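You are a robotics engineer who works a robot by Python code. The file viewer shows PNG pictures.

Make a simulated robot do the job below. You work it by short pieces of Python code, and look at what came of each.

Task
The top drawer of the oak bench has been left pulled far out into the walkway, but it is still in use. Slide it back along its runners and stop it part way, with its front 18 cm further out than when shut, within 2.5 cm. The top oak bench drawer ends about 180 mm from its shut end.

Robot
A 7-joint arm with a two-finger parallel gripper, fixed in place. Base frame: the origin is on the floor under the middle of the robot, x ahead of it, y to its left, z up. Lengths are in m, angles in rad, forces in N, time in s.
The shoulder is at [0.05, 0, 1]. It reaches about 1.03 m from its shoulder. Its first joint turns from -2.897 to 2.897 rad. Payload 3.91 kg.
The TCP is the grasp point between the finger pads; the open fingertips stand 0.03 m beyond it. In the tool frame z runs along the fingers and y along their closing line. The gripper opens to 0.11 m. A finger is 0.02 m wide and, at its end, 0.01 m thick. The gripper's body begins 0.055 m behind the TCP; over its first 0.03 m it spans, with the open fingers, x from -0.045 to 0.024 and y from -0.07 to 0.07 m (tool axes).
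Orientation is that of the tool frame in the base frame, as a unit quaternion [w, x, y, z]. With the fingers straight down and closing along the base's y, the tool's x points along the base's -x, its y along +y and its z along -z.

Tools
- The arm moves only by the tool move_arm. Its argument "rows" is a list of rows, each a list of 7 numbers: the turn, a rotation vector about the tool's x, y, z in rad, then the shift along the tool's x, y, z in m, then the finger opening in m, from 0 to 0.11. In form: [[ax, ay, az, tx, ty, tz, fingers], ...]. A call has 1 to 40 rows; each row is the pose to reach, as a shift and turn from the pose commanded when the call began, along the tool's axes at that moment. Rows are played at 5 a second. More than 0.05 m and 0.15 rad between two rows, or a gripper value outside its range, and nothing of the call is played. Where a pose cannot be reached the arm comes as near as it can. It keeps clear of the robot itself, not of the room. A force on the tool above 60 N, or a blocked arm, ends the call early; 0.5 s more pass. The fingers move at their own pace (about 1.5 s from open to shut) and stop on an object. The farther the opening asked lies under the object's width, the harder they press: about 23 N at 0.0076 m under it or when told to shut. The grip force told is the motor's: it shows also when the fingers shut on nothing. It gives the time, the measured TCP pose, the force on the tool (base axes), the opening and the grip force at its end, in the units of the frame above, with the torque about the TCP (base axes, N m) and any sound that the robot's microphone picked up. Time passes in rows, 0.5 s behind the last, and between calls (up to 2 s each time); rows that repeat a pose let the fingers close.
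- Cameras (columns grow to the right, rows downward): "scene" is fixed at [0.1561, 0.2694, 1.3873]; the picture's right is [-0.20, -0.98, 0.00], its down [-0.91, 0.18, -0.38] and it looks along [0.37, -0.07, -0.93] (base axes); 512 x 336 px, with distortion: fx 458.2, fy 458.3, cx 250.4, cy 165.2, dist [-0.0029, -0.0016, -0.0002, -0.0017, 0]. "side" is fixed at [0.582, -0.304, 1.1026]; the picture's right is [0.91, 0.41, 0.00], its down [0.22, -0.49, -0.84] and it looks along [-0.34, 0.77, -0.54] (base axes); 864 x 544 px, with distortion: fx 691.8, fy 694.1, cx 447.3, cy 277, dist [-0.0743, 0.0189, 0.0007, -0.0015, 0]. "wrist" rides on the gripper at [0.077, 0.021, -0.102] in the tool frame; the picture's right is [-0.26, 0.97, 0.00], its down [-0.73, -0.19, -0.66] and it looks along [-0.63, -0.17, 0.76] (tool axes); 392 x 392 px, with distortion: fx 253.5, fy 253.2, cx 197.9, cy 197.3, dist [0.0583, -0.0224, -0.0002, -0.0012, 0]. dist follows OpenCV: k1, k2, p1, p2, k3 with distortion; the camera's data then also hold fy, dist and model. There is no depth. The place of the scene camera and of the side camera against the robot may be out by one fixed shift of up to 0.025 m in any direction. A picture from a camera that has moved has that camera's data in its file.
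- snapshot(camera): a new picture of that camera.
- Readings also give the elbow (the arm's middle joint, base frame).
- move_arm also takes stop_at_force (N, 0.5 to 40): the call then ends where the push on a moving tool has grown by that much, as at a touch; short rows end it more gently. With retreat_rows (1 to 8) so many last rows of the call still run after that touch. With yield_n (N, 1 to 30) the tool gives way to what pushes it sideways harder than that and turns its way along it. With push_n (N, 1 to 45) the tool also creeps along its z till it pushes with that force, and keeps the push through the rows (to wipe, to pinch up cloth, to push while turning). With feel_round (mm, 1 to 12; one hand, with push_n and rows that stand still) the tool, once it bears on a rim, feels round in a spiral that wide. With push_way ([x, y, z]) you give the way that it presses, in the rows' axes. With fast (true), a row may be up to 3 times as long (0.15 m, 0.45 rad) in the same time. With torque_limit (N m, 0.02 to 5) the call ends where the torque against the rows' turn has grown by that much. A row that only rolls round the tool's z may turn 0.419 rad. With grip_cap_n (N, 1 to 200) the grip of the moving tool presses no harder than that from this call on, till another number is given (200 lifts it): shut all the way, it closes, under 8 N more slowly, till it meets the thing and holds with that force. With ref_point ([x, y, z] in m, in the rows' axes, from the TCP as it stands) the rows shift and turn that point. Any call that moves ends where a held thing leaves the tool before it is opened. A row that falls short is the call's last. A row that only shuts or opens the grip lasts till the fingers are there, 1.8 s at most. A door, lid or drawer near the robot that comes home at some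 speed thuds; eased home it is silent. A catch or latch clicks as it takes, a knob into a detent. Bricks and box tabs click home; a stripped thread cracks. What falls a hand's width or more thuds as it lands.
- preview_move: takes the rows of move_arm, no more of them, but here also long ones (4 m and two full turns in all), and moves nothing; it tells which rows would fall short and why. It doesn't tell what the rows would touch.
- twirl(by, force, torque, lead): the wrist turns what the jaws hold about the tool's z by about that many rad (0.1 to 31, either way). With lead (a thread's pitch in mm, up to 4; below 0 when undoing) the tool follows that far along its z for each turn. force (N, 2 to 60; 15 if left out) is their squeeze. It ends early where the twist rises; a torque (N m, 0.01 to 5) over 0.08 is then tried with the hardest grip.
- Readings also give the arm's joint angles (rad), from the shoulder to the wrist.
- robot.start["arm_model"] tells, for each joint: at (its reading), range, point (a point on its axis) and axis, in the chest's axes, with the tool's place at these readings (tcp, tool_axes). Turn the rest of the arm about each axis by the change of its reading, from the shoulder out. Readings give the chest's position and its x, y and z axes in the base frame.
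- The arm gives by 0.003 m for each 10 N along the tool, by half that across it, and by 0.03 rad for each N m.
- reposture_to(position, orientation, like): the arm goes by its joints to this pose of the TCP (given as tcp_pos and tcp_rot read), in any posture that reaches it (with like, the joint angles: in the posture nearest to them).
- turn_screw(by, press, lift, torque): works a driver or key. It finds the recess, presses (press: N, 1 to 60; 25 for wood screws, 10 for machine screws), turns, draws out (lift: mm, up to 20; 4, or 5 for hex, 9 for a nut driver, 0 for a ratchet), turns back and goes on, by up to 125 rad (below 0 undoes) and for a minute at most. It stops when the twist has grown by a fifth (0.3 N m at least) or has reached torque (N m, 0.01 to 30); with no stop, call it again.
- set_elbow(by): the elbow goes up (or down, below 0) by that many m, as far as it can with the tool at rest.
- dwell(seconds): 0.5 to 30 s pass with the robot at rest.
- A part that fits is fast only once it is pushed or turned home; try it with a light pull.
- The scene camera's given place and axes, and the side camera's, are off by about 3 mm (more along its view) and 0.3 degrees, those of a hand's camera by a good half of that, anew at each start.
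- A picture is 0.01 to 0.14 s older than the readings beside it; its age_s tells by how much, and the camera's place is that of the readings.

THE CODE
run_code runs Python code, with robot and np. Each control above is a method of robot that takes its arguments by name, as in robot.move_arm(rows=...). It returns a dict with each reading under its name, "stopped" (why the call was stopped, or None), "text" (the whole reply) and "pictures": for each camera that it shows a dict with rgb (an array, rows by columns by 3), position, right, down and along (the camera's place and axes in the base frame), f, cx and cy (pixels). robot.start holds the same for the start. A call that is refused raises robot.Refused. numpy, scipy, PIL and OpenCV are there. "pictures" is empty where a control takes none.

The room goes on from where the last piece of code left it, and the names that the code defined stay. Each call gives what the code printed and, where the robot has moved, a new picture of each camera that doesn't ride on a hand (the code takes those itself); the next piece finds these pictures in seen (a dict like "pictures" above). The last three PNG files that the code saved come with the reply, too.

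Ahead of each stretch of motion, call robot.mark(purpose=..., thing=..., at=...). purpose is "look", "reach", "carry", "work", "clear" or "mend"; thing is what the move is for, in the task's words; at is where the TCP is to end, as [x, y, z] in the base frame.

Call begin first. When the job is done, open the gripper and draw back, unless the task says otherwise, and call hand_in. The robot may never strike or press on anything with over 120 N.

Request:
begin()

```text
The code runs in /workdir/runs/start0.
t: 0.0
tcp_pos: [0.4834, 0.2243, 0.8516]
tcp_rot: [0.0, 0.0, 1.0, 0.0]
wrist_force: [0.6, 0.0, 0.9]
moment: [0.01, 0.0, 0.0]
gripper_width: 0.1097
gripper_force: 0.1
joint angles: [-0.48, 0.461, -0.002, 2.058, 0.002, 0.621, 0.476]
elbow: [0.2471, 0.1032, 1.3601]
chest position: [0.0002, -0.001, 1.0007]
chest axes: [[1.0, 0.0, -0.0001], [0.0, 1.0, -0.0001], [0.0001, 0.0001, 1.0]]
at 0 s; pictures: scene, side
```

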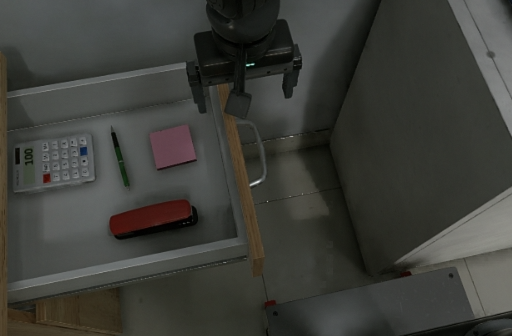

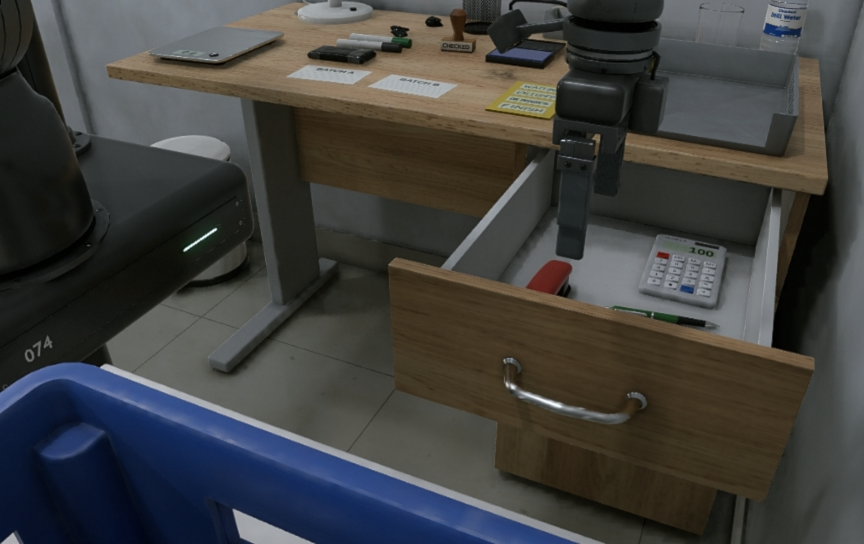

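```python
from PIL import Image
import cv2
print(robot.start.keys())
print(robot.start['text'])
pics={}
for c in ['scene','side','wrist']:
    r=robot.snapshot(camera=c)
    p=r['pictures'][c]
    pics[c]=p
    print(c,{k:v for k,v in p.items() if k!='rgb'})
    im=Image.fromarray(p['rgb'])
    s={'scene':3,'side':2,'wrist':3}[c]
    a=(255*(p['rgb']/255.)**0.7).astype(np.uint8)
    Image.fromarray(a).resize((im.width*s,im.height*s),Image.BICUBIC).save(c+'0.png')
print(robot.start['arm_model'])
```

```text
dict_keys(['stopped', 'text', 't', 'tcp_pos', 'tcp_rot', 'wrist_force', 'moment', 'gripper_width', 'gripper_force', 'joint angles', 'elbow', 'chest position', 'chest axes', 'pictures', 'arm_model'])
t: 0.0
tcp_pos: [0.4834, 0.2243, 0.8516]
tcp_rot: [0.0, 0.0, 1.0, 0.0]
wrist_force: [0.6, 0.0, 0.9]
moment: [0.01, 0.0, 0.0]
gripper_width: 0.1097
gripper_force: 0.1
joint angles: [-0.48, 0.461, -0.002, 2.058, 0.002, 0.621, 0.476]
elbow: [0.2471, 0.1032, 1.3601]
chest position: [0.0002, -0.001, 1.0007]
chest axes: [[1.0, 0.0, -0.0001], [0.0, 1.0, -0.0001], [0.0001, 0.0001, 1.0]]
scene {'position': array([0.1561, 0.2694, 1.3873]), 'right': array([-0.1973, -0.9803,  0.    ]), 'down': array([-0.9078,  0.1827, -0.3775]), 'along': array([ 0.3701, -0.0745, -0.926 ]), 'f': 458.2, 'cx': 250.4, 'cy': 165.2, 'fy': 458.3, 'dist': array([-0.0029, -0.0016, -0.0002, -0.0017,  0.    ]), 'model': 'radial', 'age_s': 0.085}
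side {'position': array([ 0.582 , -0.304 ,  1.1026]), 'right': array([0.9128, 0.4084, 0.    ]), 'down': array([ 0.2207, -0.4934, -0.8413]), 'along': array([-0.3436,  0.768 , -0.5405]), 'f': 691.8, 'cx': 447.3, 'cy': 277.0, 'fy': 694.1, 'dist': array([-0.0743,  0.0189,  0.0007, -0.0015,  0.    ]), 'model': 'radial', 'age_s': 0.105}
wrist {'position': array([0.4062, 0.2473, 0.9541]), 'right': array([ 2.576e-01,  9.663e-01, -5.000e-04]), 'down': array([ 0.7303, -0.1944,  0.6549]), 'along': array([ 0.6326, -0.169 , -0.7557]), 'f': 253.5, 'cx': 197.9, 'cy': 197.3, 'fy': 253.2, 'dist': array([ 0.0583, -0.0224, -0.0002, -0.0012,  0.    ]), 'model': 'radial', 'age_s': 0.036}
{'at': [-0.47927, 0.46164, -0.0014, 2.05774, 0.00105, 0.62204, 0.47717], 'range': [[-2.86234, 2.86234], [-1.46608, 2.05949], [-2.56563, 2.56563], [0.03491, 2.56563], [-2.86234, 2.86234], [-2.00713, 2.00713], [-3.00197, 3.00197]], 'point': [[0.05, 0.0, -0.1798], [0.0499, -0.0001, 0.0002], [0.0997, 0.0258, 0.1131], [0.2474, 0.1025, 0.3587], [0.3422, 0.1516, 0.2777], [0.4831, 0.2244, 0.0567], [0.4831, 0.2244, -0.0133]], 'axis': [[0.0001, 0.0001, -1.0], [-0.4611, 0.8874, 0.0], [0.3952, 0.2053, 0.8954], [-0.46, 0.8879, -0.0006], [0.5178, 0.2677, -0.8126], [-0.4592, 0.8883, 0.0001], [0.0001, 0.0001, -1.0]], 'slides': [False, False, False, False, False, False, False], 'tcp': [0.4831, 0.2244, -0.1483], 'tool_axes': [[-1.0, 0.0, -0.0001], [0.0, 1.0, 0.0001], [0.0001, 0.0001, -1.0]]}
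at 0 s; pictures: scene0.png, side0.png, wrist0.png
```

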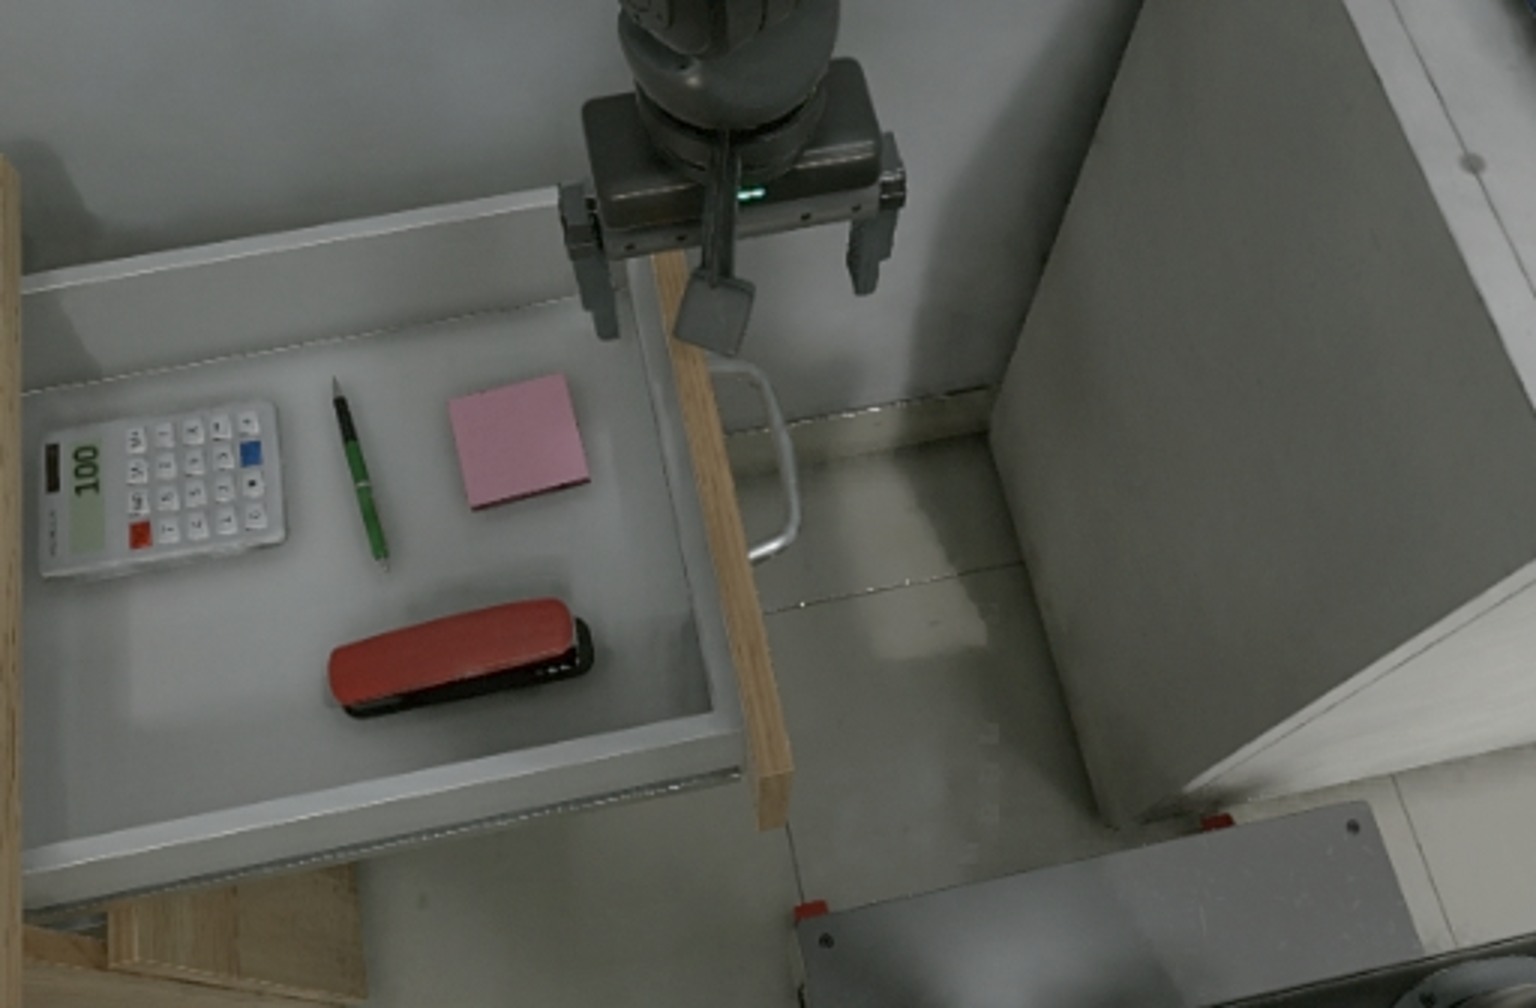

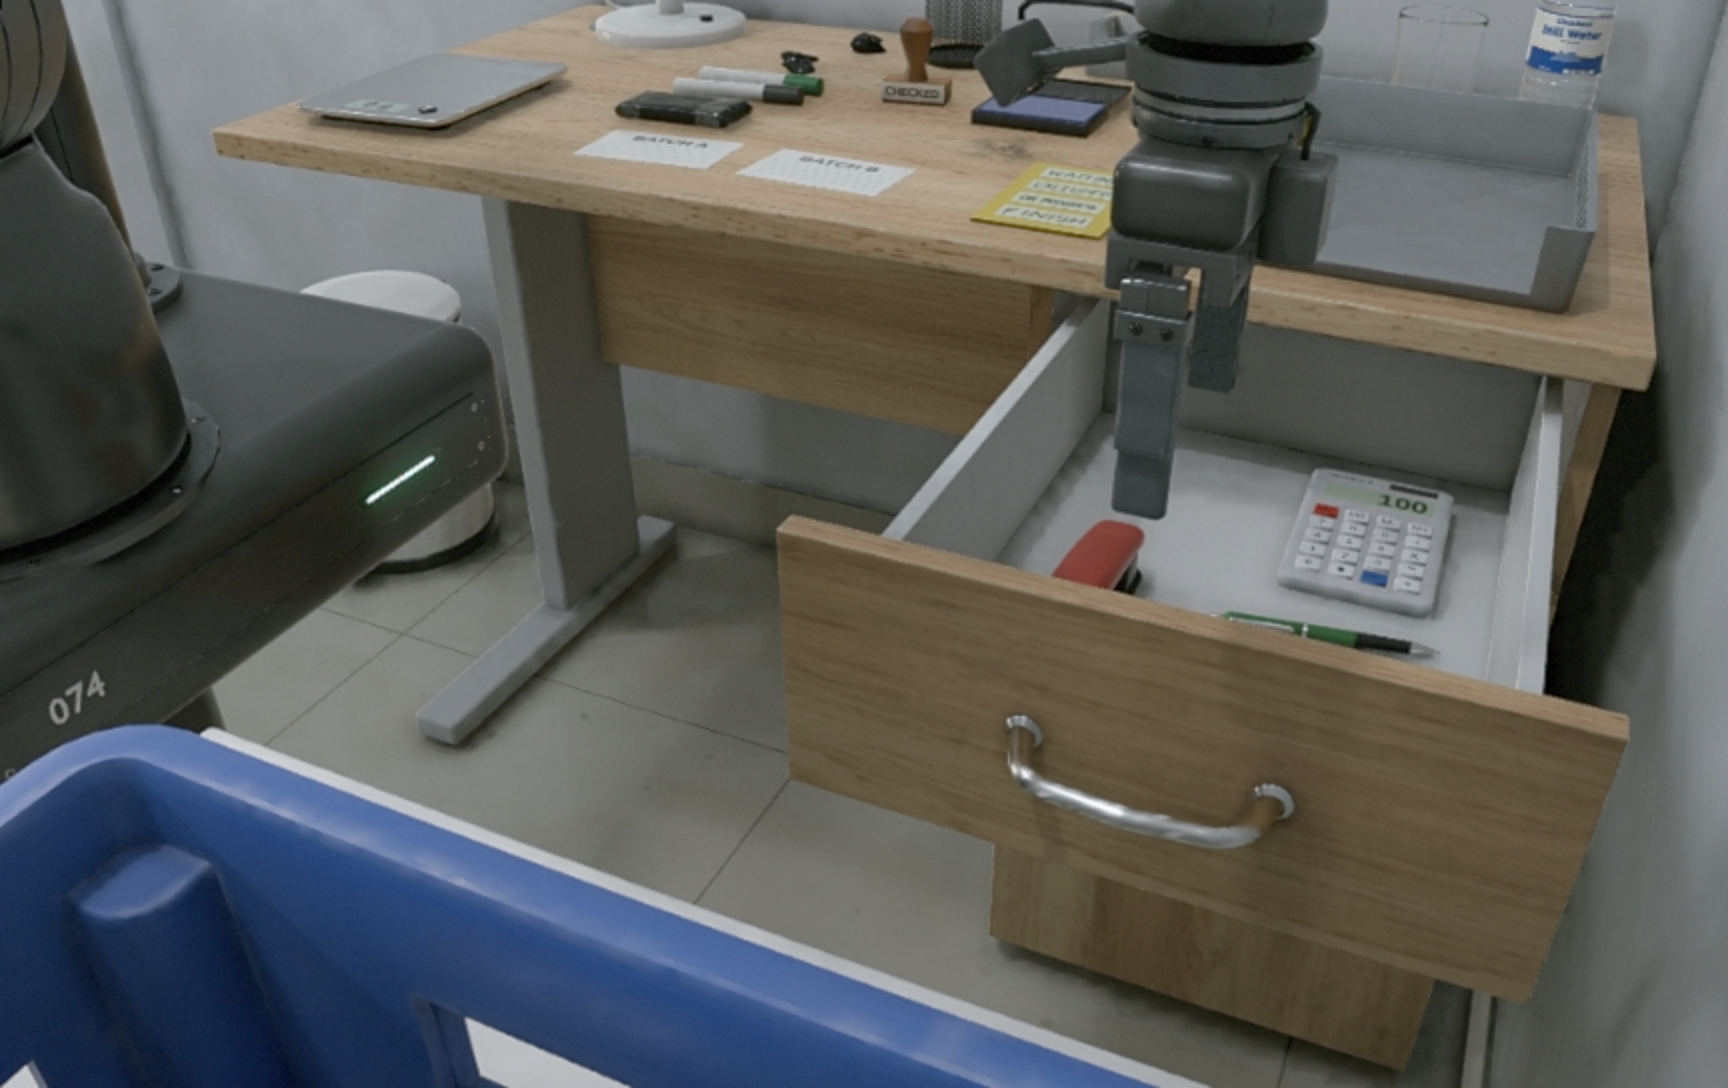

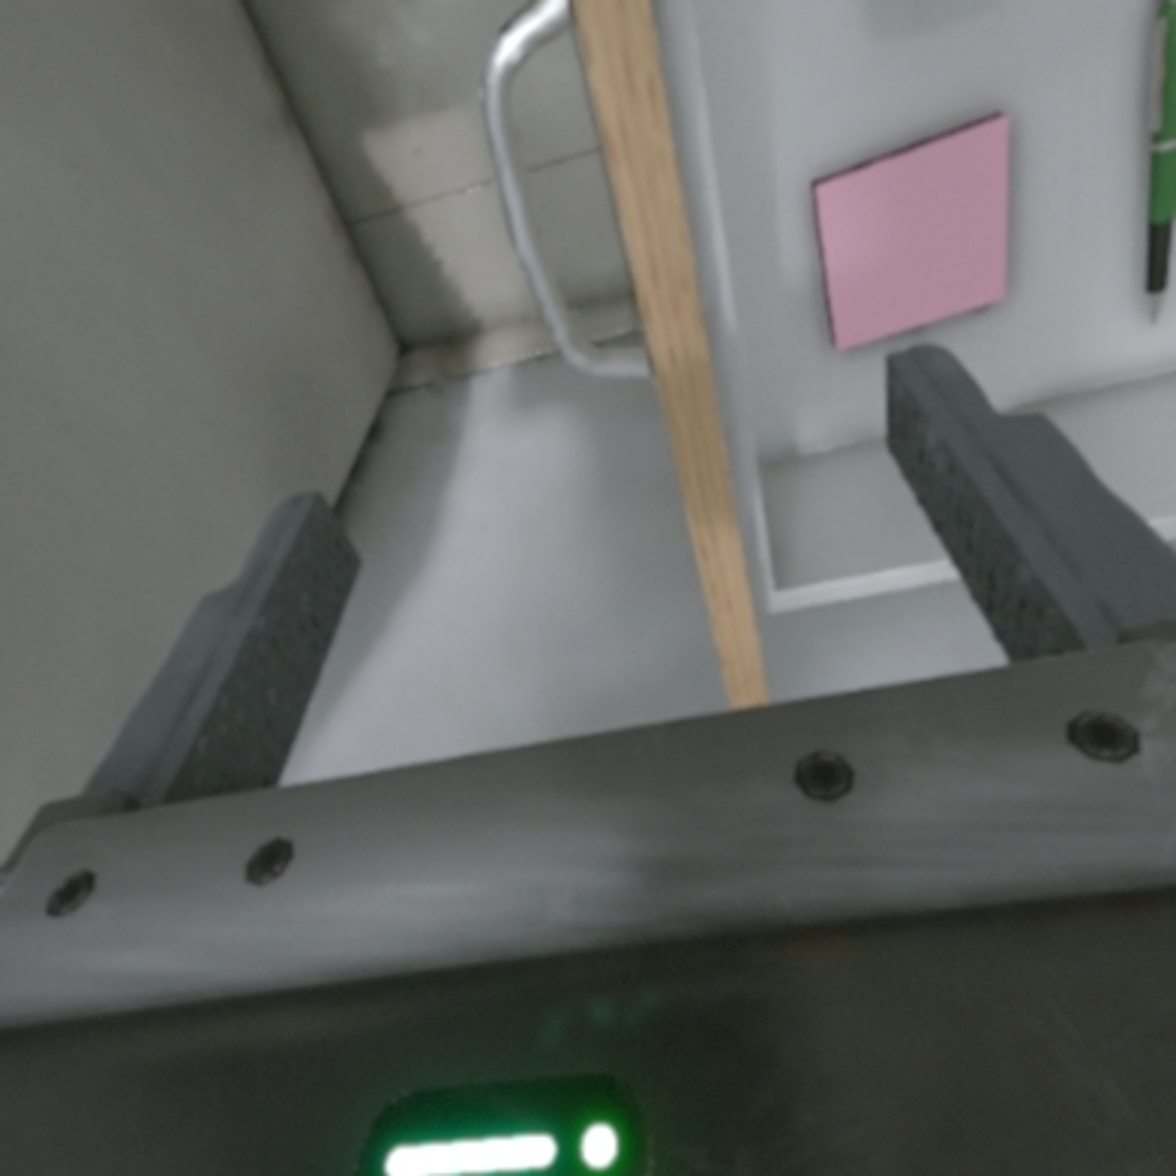

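```python
def crop(p,box,s,name,g=0.7,grid=10):
    x0,y0,x1,y1=box
    a=(255*(p['rgb']/255.)**g).astype(np.uint8)[y0:y1,x0:x1]
    a=cv2.resize(a,None,fx=s,fy=s,interpolation=cv2.INTER_CUBIC)
    a=np.ascontiguousarray(a)
    for x in range((x0//grid+1)*grid,x1,grid):
        X=int((x-x0+0.5)*s); cv2.line(a,(X,0),(X,8),(255,255,0),1); cv2.putText(a,str(x),(X-12,20),0,0.35,(255,255,0),1)
        for y in range((y0//grid+1)*grid,y1,grid):
            Y=int((y-y0+0.5)*s); cv2.circle(a,(X,Y),1,(0,255,255),-1)
    for y in range((y0//grid+1)*grid,y1,grid):
        Y=int((y-y0+0.5)*s); cv2.line(a,(0,Y),(8,Y),(255,255,0),1); cv2.putText(a,str(y),(10,Y+4),0,0.35,(255,255,0),1)
    Image.fromarray(a).save(name)
def avg(c,n=6):
    ps=[robot.snapshot(camera=c)['pictures'][c] for i in range(n)]
    p=dict(ps[0]); p['rgb']=np.mean([q['rgb'].astype(float) for q in ps],axis=0); return p
A={c:avg(c) for c in ['scene','side','wrist']}
crop(A['side'],(480,100,660,280),6,'a.png')
crop(A['side'],(700,130,864,544),3,'b.png',g=0.55,grid=20)
crop(A['scene'],(0,230,170,336),8,'c.png',g=0.55)
```

```text
at 0 s; pictures: a.png, b.png, c.png
```

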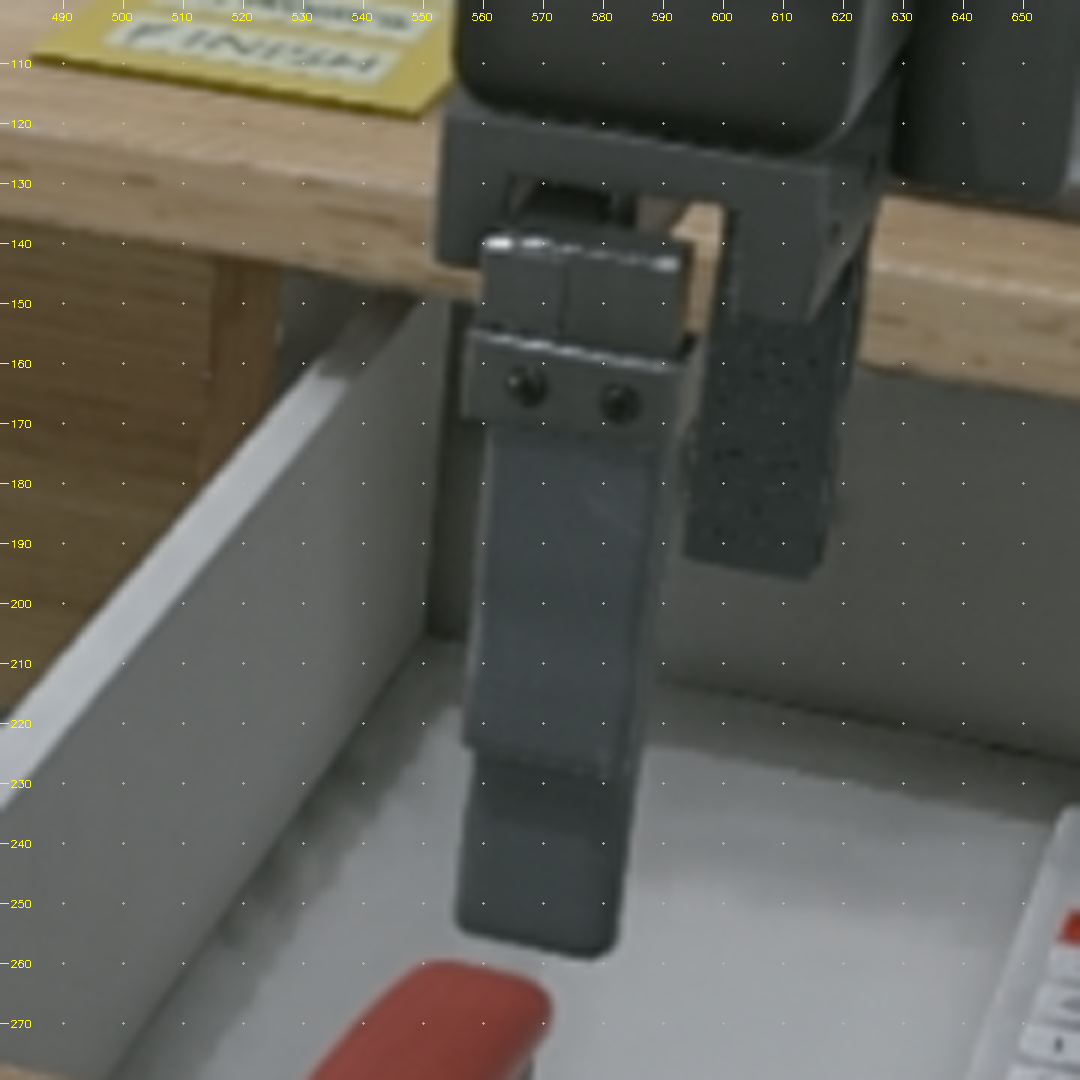

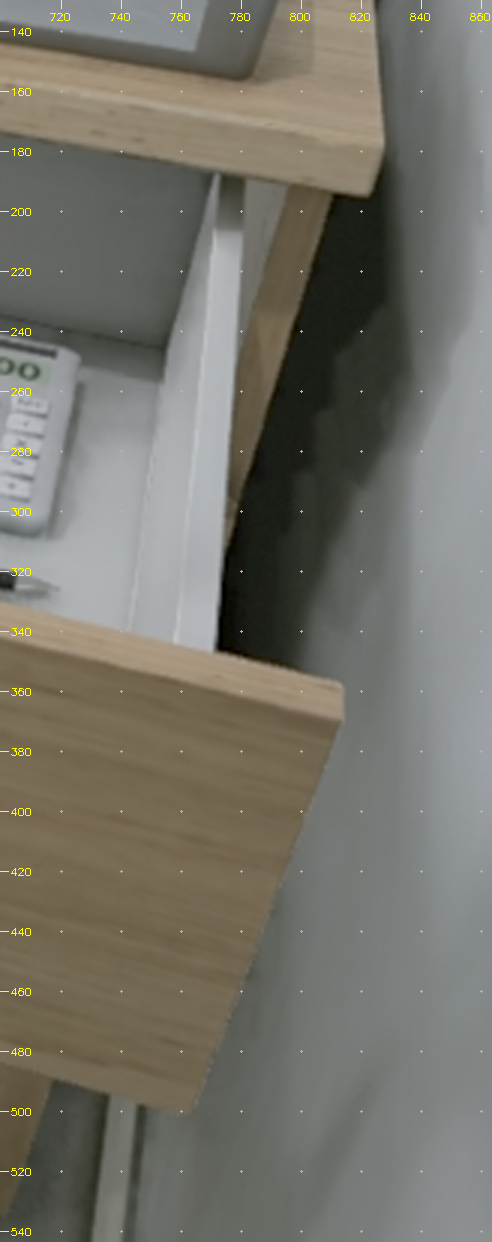

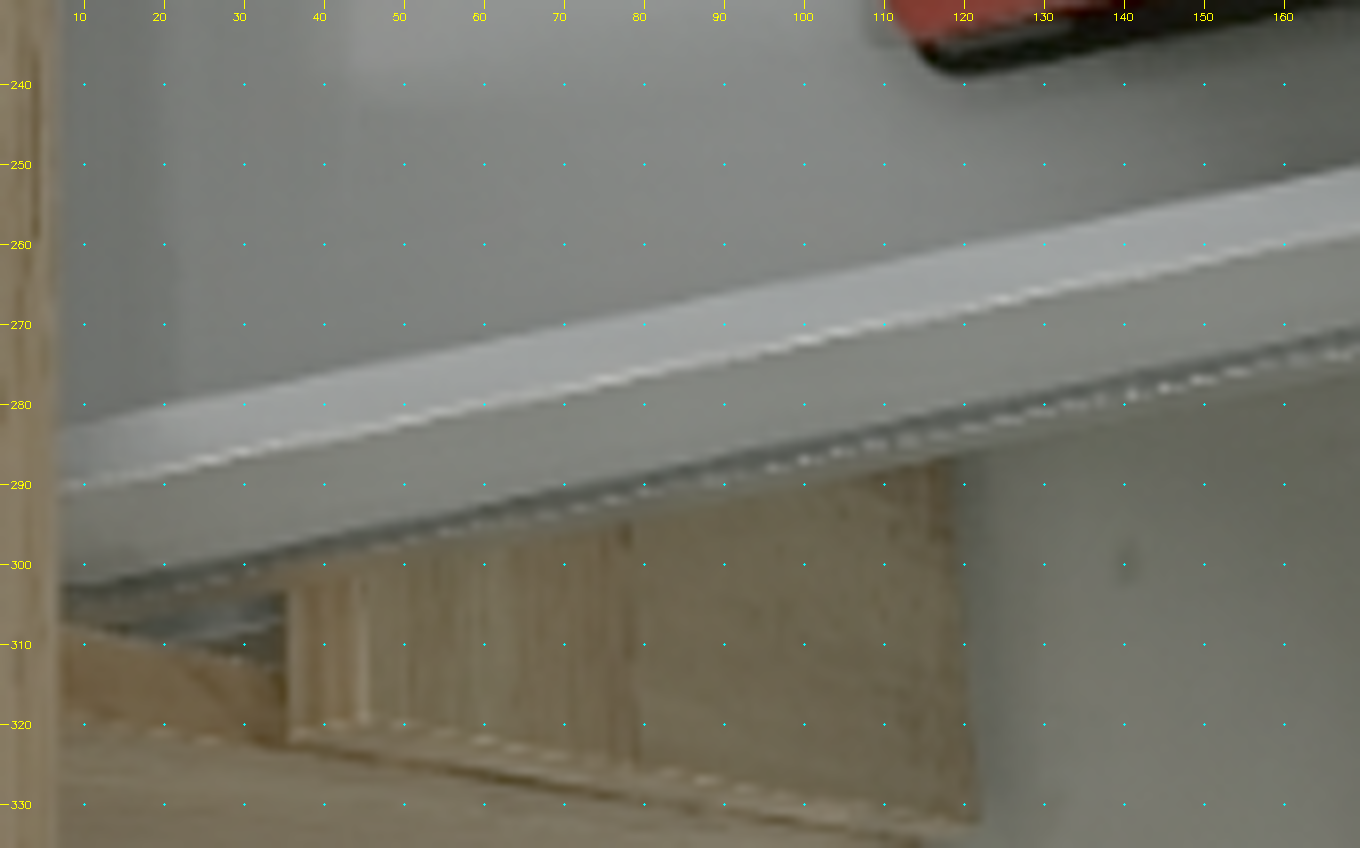

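```python
crop(A['scene'],(180,30,320,200),7,'a.png',g=0.55)
crop(A['scene'],(210,190,310,300),9,'b.png',g=0.55)
crop(A['side'],(370,240,670,490),4,'c.png',g=0.6,grid=20)
```

```text
at 0 s; pictures: a.png, b.png, c.png
```

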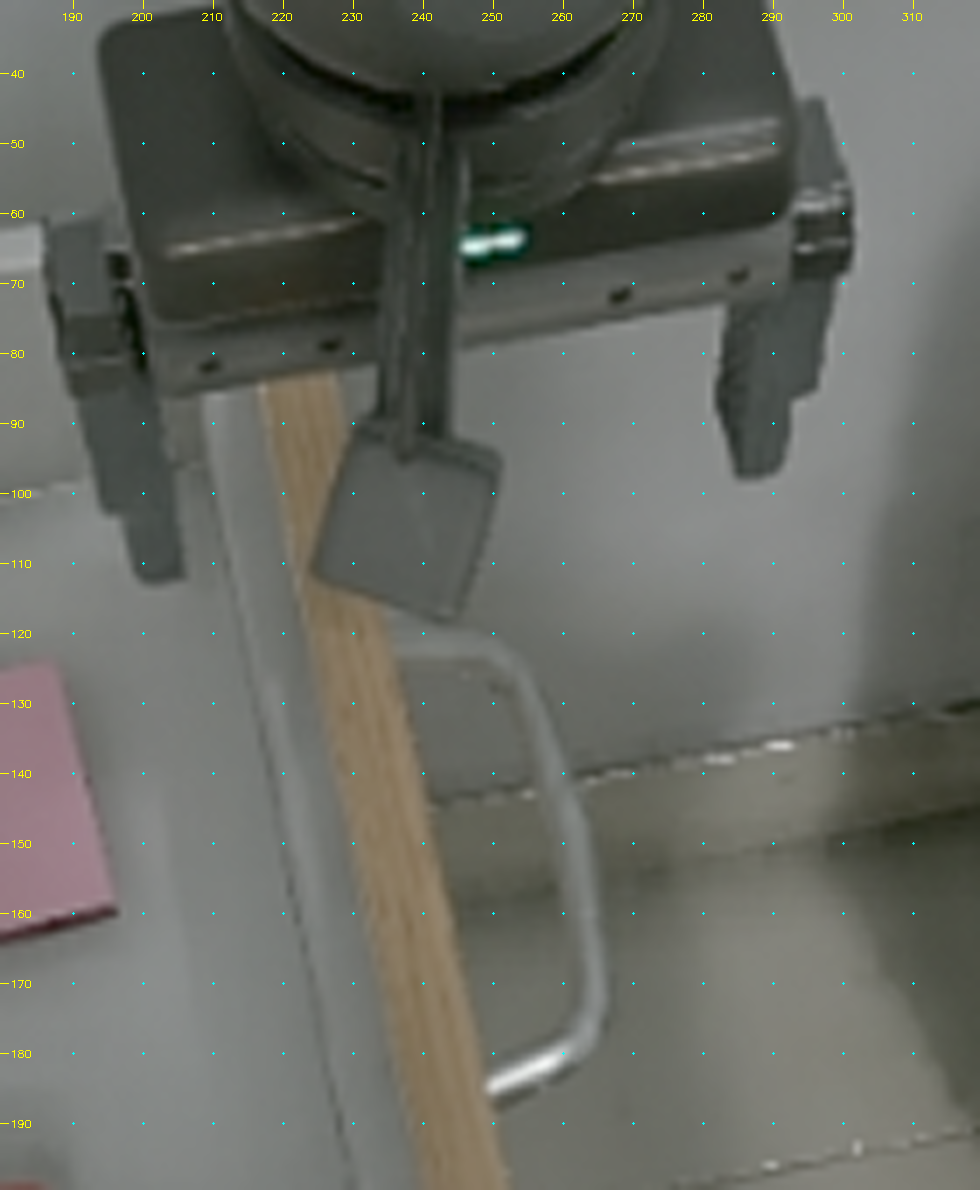

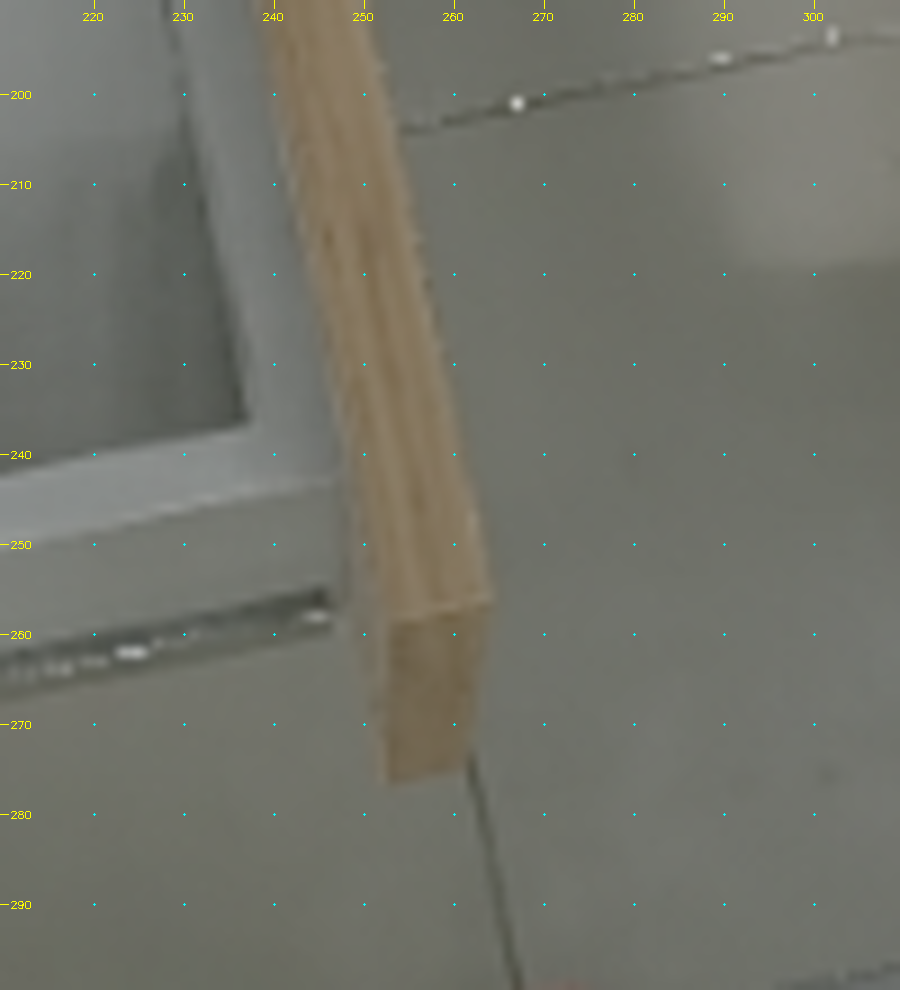

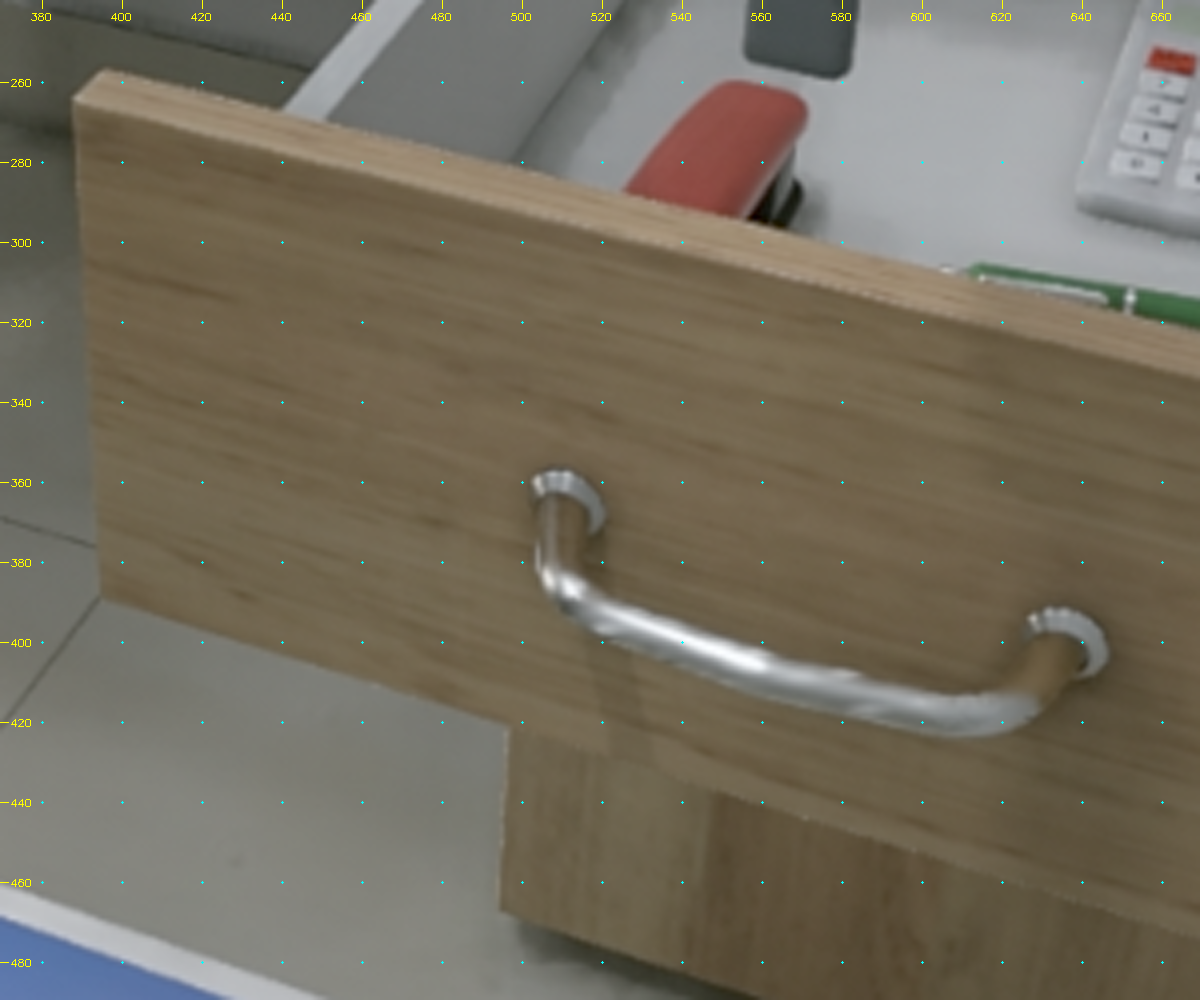

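```python
def K(p): return np.array([[p['f'],0,p['cx']],[0,p['fy'],p['cy']],[0,0,1.]])
def Rc(p):
    M=np.array([p['right'],p['down'],p['along']]); U,S,V=np.linalg.svd(M); return U@V
def ray(p,uv):
    n=cv2.undistortPoints(np.array([[uv]],float),K(p),np.array(p['dist'],float))[0,0]
    d=Rc(p).T@np.array([n[0],n[1],1]); return np.array(p['position'],float),d/np.linalg.norm(d)
def proj(p,X):
    X=np.atleast_2d(X).astype(float); Xc=(X-p['position'])@Rc(p).T
    return cv2.projectPoints(Xc,np.zeros(3),np.zeros(3),K(p),np.array(p['dist'],float))[0][:,0]
def tri(obs):
    M=np.zeros((3,3));b=np.zeros(3);rs=[]
    for p,uv in obs:
        o,d=ray(p,uv);P=np.eye(3)-np.outer(d,d);M+=P;b+=P@o;rs.append((o,P))
    X=np.linalg.solve(M,b); return X.round(4),[round(float(np.linalg.norm(P@(X-o))),4) for o,P in rs]
def onpl(p,uv,ax,v):
    o,d=ray(p,uv); return (o+d*(v-o[ax])/d[ax]).round(4)
S,D,W=A['scene'],A['side'],A['wrist']
t=np.array([0.4834,0.2243,0.8516])
for nm,X in [('+y tip inner -x',t+[-0.01,0.055,-0.03]),('+y tip inner +x',t+[0.01,0.055,-0.03]),('+y tip outer -x',t+[-0.01,0.065,-0.03]),('-y tip inner -x',t+[-0.01,-0.055,-0.03]),('-y tip outer -x',t+[-0.01,-0.065,-0.03]),('-y tip outer +x',t+[0.01,-0.065,-0.03])]:
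    print(nm,proj(S,X).round(1),proj(D,X).round(1),(proj(W,X)*3+1).round(0))
print('front top outer corner',tri([(S,(264.2,256.3)),(D,(388,264.5))]))
print('front top inner corner',tri([(S,(252.7,258.5)),(D,(395.5,256.8))]))
print('front bot outer corner',tri([(S,(261.5,274.7)),(D,(395,389))]))
print('lower bot corner',tri([(S,(122,332.3)),(D,(494.7,467))]))
print('pen tip',tri([(S,(111.3,125.3)),(D,(719,326.5)),(W,(385,108))]))
print('calc red',tri([(S,(46.3,177.7)),(D,(662.3,255))]))
print('calc blue',tri([(S,(83.3,151)),(D,(686.7,288.5))]))
print('note corners',tri([(S,(188,124.5)),(W,(278.7,116))]),tri([(S,(196,159.3)),(W,(271.5,61.5))]),tri([(S,(157,168.5)),(W,(335.5,38.3))]),tri([(S,(149.3,133.3)),(W,(334.3,99))]))
```

```text
+y tip inner -x [[198.6 113.2]] [[597.4 195.4]] [[865. 347.]]
+y tip inner +x [[196.4 100.9]] [[618.8 199.4]] [[868. 443.]]
+y tip outer -x [[191.5 114.4]] [[600.  191.1]] [[924. 332.]]
-y tip inner -x [[275.5  99.7]] [[564.8 250.6]] [[309. 482.]]
-y tip outer -x [[282.3  98.5]] [[561.3 256.5]] [[264. 492.]]
-y tip outer +x [[279.2  86.5]] [[586.  261.9]] [[313. 566.]]
front top outer corner (array([0.2776, 0.2251, 0.7276]), [0.0006, 0.0006])
front top inner corner (array([0.2777, 0.2419, 0.7277]), [0.0005, 0.0005])
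front bot outer corner (array([0.2777, 0.2251, 0.5576]), [0.0007, 0.0007])
lower bot corner (array([0.277 , 0.6089, 0.0343]), [0.0011, 0.0011])
pen tip (array([0.6115, 0.4578, 0.5935]), [0.0049, 0.0023, 0.0066])
calc red (array([0.5187, 0.5758, 0.6062]), [0.0013, 0.0013])
calc blue (array([0.5618, 0.5081, 0.6023]), [0.002, 0.002])
note corners (array([0.5441, 0.3045, 0.6699]), [0.0038, 0.0038]) (array([0.4995, 0.3067, 0.6181]), [0.0063, 0.0063]) (array([0.4942, 0.3765, 0.6216]), [0.0054, 0.0054]) (array([0.5579, 0.3777, 0.6358]), [0.0033, 0.0033])
at 0 s; pictures: none, as the robot has not moved
```

```python
crop(A['wrist'],(140,0,392,240),5,'a.png',g=0.7)
from scipy.optimize import least_squares
def sh(p,s): q=dict(p); q['position']=np.array(p['position'])+s; return q
fing=[(S,t+[-0.01,0.055,-0.03],(206,112.3)),(S,t+[-0.01,-0.055,-0.03],(284.5,98)),(S,t+[-0.01,-0.065,-0.03],(291.3,97)),(S,t+[-0.01,0.065,-0.03],(199,113.2)),
      (D,t+[-0.01,0.055,-0.03],(593.5,192.3)),(D,t+[0.01,0.055,-0.03],(615.8,196.2)),(D,t+[-0.01,-0.065,-0.03],(555.3,254.5)),(D,t+[0.01,-0.065,-0.03],(581,259.8))]
def res(s): return np.concatenate([proj(sh(p,s),X)[0]-uv for p,X,uv in fing])
r=least_squares(res,np.zeros(3)); print(r.x,r.fun.round(1))
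s0=r.x; S2,D2=sh(S,s0),sh(D,s0)
print('front top outer corner',tri([(S2,(264.2,256.3)),(D2,(388,264.5))]))
print('lower bot corner',tri([(S2,(122,332.3)),(D2,(494.7,467))]))
print('pen tip',tri([(S2,(111.3,125.3)),(D2,(719,326.5)),(W,(385,108))]),tri([(S2,(111.3,125.3)),(D2,(719,326.5))]))
print('note corners',tri([(S2,(188,124.5)),(W,(278.7,116))]),tri([(S2,(196,159.3)),(W,(271.5,61.5))]),tri([(S2,(157,168.5)),(W,(335.5,38.3))]),tri([(S2,(149.3,133.3)),(W,(334.3,99))]))
c0=tri([(S2,(264.2,256.3)),(D2,(388,264.5))])[0]
print('far top corner',onpl(D2,(814,369.5),2,c0[2]),onpl(D2,(814,357.5),2,c0[2]))
print('scene edge',onpl(S2,(227.5,83),2,c0[2]),onpl(S2,(249.5,190),2,c0[2]))
print('wrist edge',onpl(W,(191,1),2,c0[2]),onpl(W,(243.5,235),2,c0[2]),onpl(W,(216.5,1),2,c0[2]),onpl(W,(256,234),2,c0[2]))
print('handle roots',onpl(D2,(511,365.5),1,c0[1]),onpl(D2,(636,401),1,c0[1]))
hz=onpl(D2,(511,365.5),1,c0[1])[2]
print('handle mid',onpl(D2,(562,406),2,hz),onpl(S2,(261.7,149),2,hz),onpl(W,(172,74),2,hz))
print('drawer side top edge',[onpl(S2,uv,2,c0[2]-0.02) for uv in [(10,290),(100,272),(240,244)]])
print('lower bot far corner',onpl(D2,(703,535),2,0.0343+s0[2]))
for uv in [(45,320),(36,322),(79,325)]: print('lower top',onpl(S2,uv,0,c0[0]))
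```

```text
[ 0.00248895  0.01052592 -0.00698608] [-0.1 -1.3 -1.1 -0.6 -0.9 -0.9 -0.2 -1.  -0.6  0.3 -1.2  0.5 -0.1 -0.
 -0.6  0.2]
front top outer corner (array([0.2801, 0.2356, 0.7206]), [0.0006, 0.0006])
lower bot corner (array([0.2795, 0.6195, 0.0273]), [0.0011, 0.0011])
pen tip (array([0.6145, 0.4657, 0.5868]), [0.0037, 0.001, 0.0042]) (array([0.6135, 0.4648, 0.585 ]), [0.0016, 0.0016])
note corners (array([0.5763, 0.3177, 0.6066]), [0.0033, 0.0033]) (array([0.5132, 0.3163, 0.5798]), [0.003, 0.003]) (array([0.5037, 0.3888, 0.5939]), [0.0034, 0.0034]) (array([0.5752, 0.3922, 0.6008]), [0.0032, 0.0032])
far top corner [0.6887 0.2346 0.7206] [0.6888 0.252  0.7206]
scene edge [0.5757 0.2351 0.7206] [0.3826 0.2362 0.7206]
wrist edge [0.4201 0.2385 0.7206] [0.6854 0.2386 0.7206] [0.4248 0.2562 0.7206] [0.6876 0.2557 0.7206]
handle roots [0.4198 0.2356 0.634 ] [0.5493 0.2356 0.633 ]
handle mid [0.4851 0.1988 0.634 ] [0.4835 0.194  0.634 ] [0.4827 0.1956 0.634 ]
drawer side top edge [array([0.3081, 0.6029, 0.7006]), array([0.3083, 0.4739, 0.7006]), array([0.3084, 0.2656, 0.7006])]
lower bot far corner [0.69   0.6202 0.0273]
lower top [0.2801 0.6209 0.5371]
lower top [0.2801 0.6372 0.5352]
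lower top [0.2801 0.6192 0.3707]
at 0 s; pictures: a.png
```

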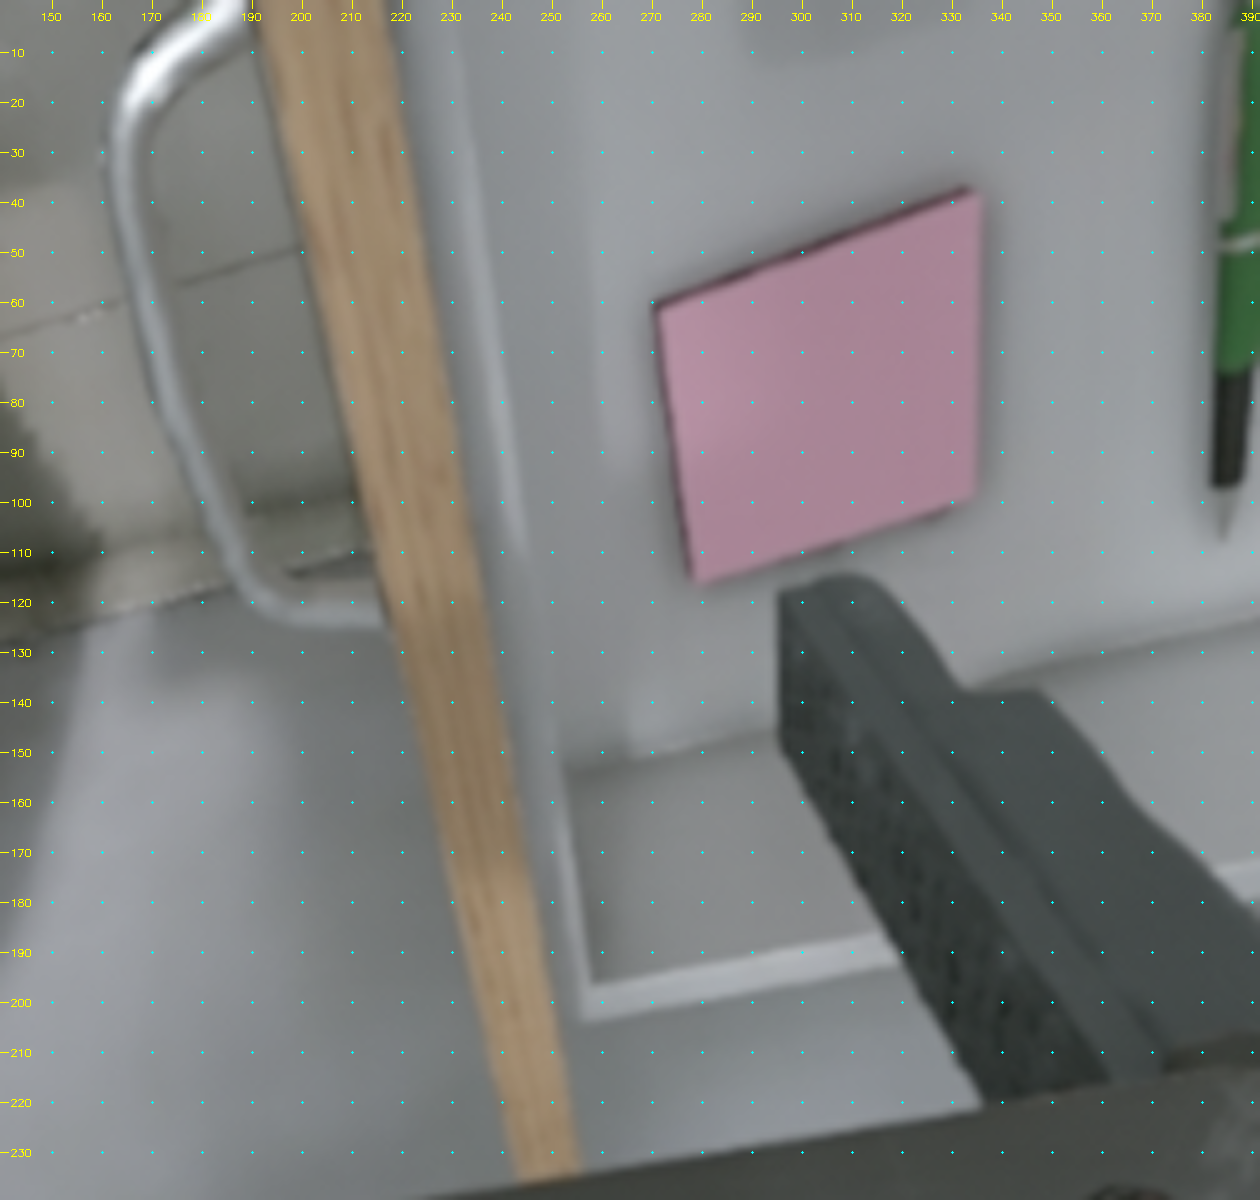

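```python
print('cab floor',onpl(S2,(372,275),2,0),onpl(S2,(330,146),2,0))
o,d1=ray(S2,(448,0));o,d2=ray(S2,(511,135));n=np.cross(d1,d2)
for uv in [(103,365),(570,540)]:
    o2,d=ray(D2,uv);print('cab top edge',o2+d*((o-o2)@n)/(d@n))
from scipy.spatial.transform import Rotation as Ro
def Rq(q): return Ro.from_quat([q[1],q[2],q[3],q[0]])
R0=Rq([0,0,1,0]); p0=np.array([0.4834,0.2243,0.8516])
def Rt(th): return Ro.from_rotvec([th,0,0])*R0
def mkrows(pc,Rcur,wps):
    return [list((Rcur.inv()*R).as_rotvec())+list(Rcur.inv().apply(np.array(p)-pc))+[float(w)] for p,R,w in wps]
th=np.radians(45); Rg=Rt(th); zt=Rg.apply([0,0,1]); print(Rg.as_matrix().round(3))
H=np.array([0.484,0.196,0.634])
pg=H-0.012*zt; pre=pg-0.05*zt
# smooth curve to the pre-grasp, ending along the fingers
P1=p0+[0,-0.06,-0.03]; P2=pre-0.05*zt
N=14; wps=[]
for i in range(1,N+1):
    u=i/N; s=u*u*(3-2*u)
    p=(1-s)**3*p0+3*(1-s)**2*s*P1+3*(1-s)*s*s*P2+s**3*pre
    wps.append((p,Rt(th*min(1,s*1.05)),0.11+(0.036-0.11)*min(1,u*1.4)))
for p,R,w in wps:
    print(p.round(3),round(w,3),'tip',(p+R.apply([0,w/2+0.01,0.03])).round(3),'body',(p+R.apply([0,0.075,-0.055])).round(3),'wrist',(p+R.apply([0,0,-0.205])).round(3))
rows=mkrows(p0,R0,wps)
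print(robot.preview_move(rows=rows+mkrows(p0,R0,[(pg,Rg,0.036),(pg+[0,0.204,0],Rg,0.036)]))['text'])
```

```text
cab floor [ 0.2941 -0.1157  0.    ] [ 0.7255 -0.1032  0.    ]
cab top edge [ 0.28692971 -0.10283766  0.84712742]
cab top edge [ 0.55692444 -0.10360168  0.84426612]
[[-1.     0.     0.   ]
 [ 0.     0.707  0.707]
 [ 0.     0.707 -0.707]]
[0.483 0.222 0.85 ] 0.103 tip [0.483 0.283 0.821] body [0.483 0.296 0.906] wrist [0.483 0.219 1.055]
[0.483 0.214 0.846] 0.095 tip [0.483 0.273 0.819] body [0.483 0.287 0.904] wrist [0.483 0.205 1.051]
[0.483 0.204 0.838] 0.088 tip [0.483 0.26  0.813] body [0.483 0.273 0.9  ] wrist [0.483 0.184 1.042]
[0.483 0.191 0.826] 0.08 tip [0.483 0.245 0.804] body [0.483 0.256 0.892] wrist [0.483 0.157 1.028]
[0.484 0.177 0.809] 0.073 tip [0.484 0.229 0.791] body [0.484 0.236 0.88 ] wrist [0.484 0.128 1.008]
[0.484 0.164 0.789] 0.066 tip [0.484 0.214 0.774] body [0.484 0.217 0.865] wrist [0.484 0.098 0.983]
[0.484 0.152 0.767] 0.058 tip [0.484 0.2   0.755] body [0.484 0.199 0.847] wrist [0.484 0.07  0.955]
[0.484 0.145 0.744] 0.051 tip [0.484 0.19  0.735] body [0.484 0.184 0.829] wrist [0.484 0.046 0.924]
[0.484 0.141 0.724] 0.043 tip [0.484 0.184 0.716] body [0.484 0.173 0.811] wrist [0.484 0.028 0.895]
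[0.484 0.14  0.706] 0.036 tip [0.484 0.181 0.7  ] body [0.484 0.166 0.796] wrist [0.484 0.014 0.868]
[0.484 0.143 0.693] 0.036 tip [0.484 0.184 0.689] body [0.484 0.162 0.784] wrist [0.484 0.007 0.846]
[0.484 0.147 0.684] 0.036 tip [0.484 0.188 0.683] body [0.484 0.162 0.776] wrist [0.484 0.003 0.83 ]
[0.484 0.151 0.679] 0.036 tip [0.484 0.192 0.678] body [0.484 0.165 0.771] wrist [0.484 0.006 0.824]
[0.484 0.152 0.678] 0.036 tip [0.484 0.193 0.676] body [0.484 0.166 0.77 ] wrist [0.484 0.007 0.823]
every row is in reach
at 0 s; pictures: scene, side
```

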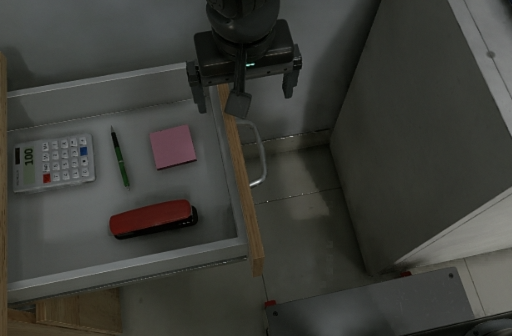

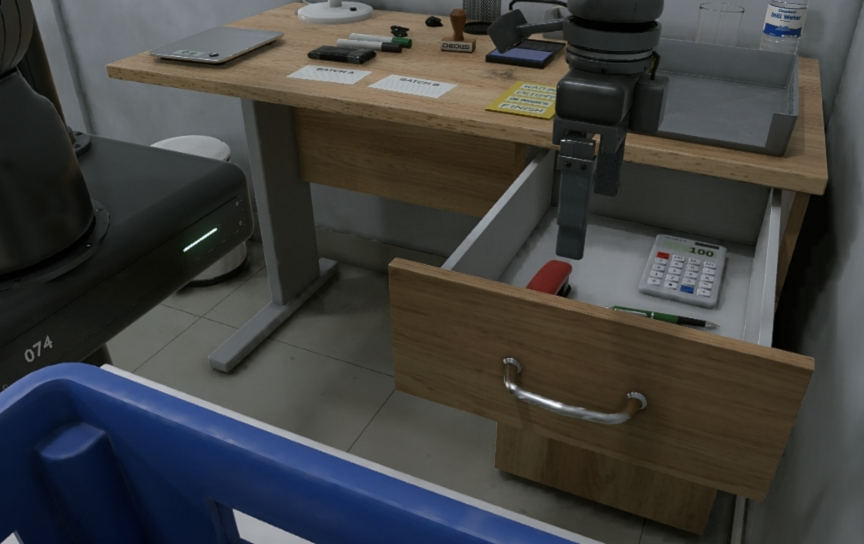

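```python
th=np.radians(40); Rg=Rt(th); zt=Rg.apply([0,0,1])
pg=H-0.012*zt; pre=pg-0.04*zt
P1=p0+[0,-0.05,-0.04]; P2=pre-0.04*zt
N=12; wps=[]
for i in range(1,N+1):
    u=i/N; s=u*u*(3-2*u)
    p=(1-s)**3*p0+3*(1-s)**2*s*P1+3*(1-s)*s*s*P2+s**3*pre
    wps.append((p,Rt(th*s),0.11+(0.034-0.11)*min(1,u*1.8)))
print([tuple((p+R.apply([0,0.065,0.03]))[1:].round(3)) for p,R,w in wps])
robot.mark(purpose='reach',thing='handle of the top oak bench drawer',at=[float(v) for v in pg])
r=robot.move_arm(rows=mkrows(p0,R0,wps)); print(r['text'])
pc,Rcur=pre.copy(),Rg
W1=avg('wrist',3); crop(W1,(0,0,392,392),3,'a.png',grid=20)
print(proj(W1,H))
```

```text
[(np.float64(0.287), np.float64(0.82)), (np.float64(0.28), np.float64(0.815)), (np.float64(0.27), np.float64(0.806)), (np.float64(0.258), np.float64(0.792)), (np.float64(0.246), np.float64(0.774)), (np.float64(0.236), np.float64(0.753)), (np.float64(0.229), np.float64(0.733)), (np.float64(0.226), np.float64(0.717)), (np.float64(0.226), np.float64(0.704)), (np.float64(0.228), np.float64(0.697)), (np.float64(0.23), np.float64(0.694)), (np.float64(0.232), np.float64(0.693))]
t: 2.9
tcp_pos: [0.4842, 0.1623, 0.6737]
tcp_rot: [0.001, -0.001, 0.94, 0.342]
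wrist_force: [-0.9, 0.3, -0.1]
moment: [0.02, 0.01, -0.03]
gripper_width: 0.0341
gripper_force: 0.0
joint angles: [0.585, 1.138, 0.728, 2.131, 0.265, 0.143, -0.445]
elbow: [0.3937, -0.1942, 1.1483]
joints allow a turn about the tool's z of: [4.363, -4.014]
chest position: [0.0002, -0.0011, 1.0007]
chest axes: [[1.0, 0.0, -0.0001], [0.0, 1.0, 0.0], [0.0001, 0.0, 1.0]]
[[196.07000709 136.2587923 ]]
at 3 s; pictures: scene, side, a.png
```

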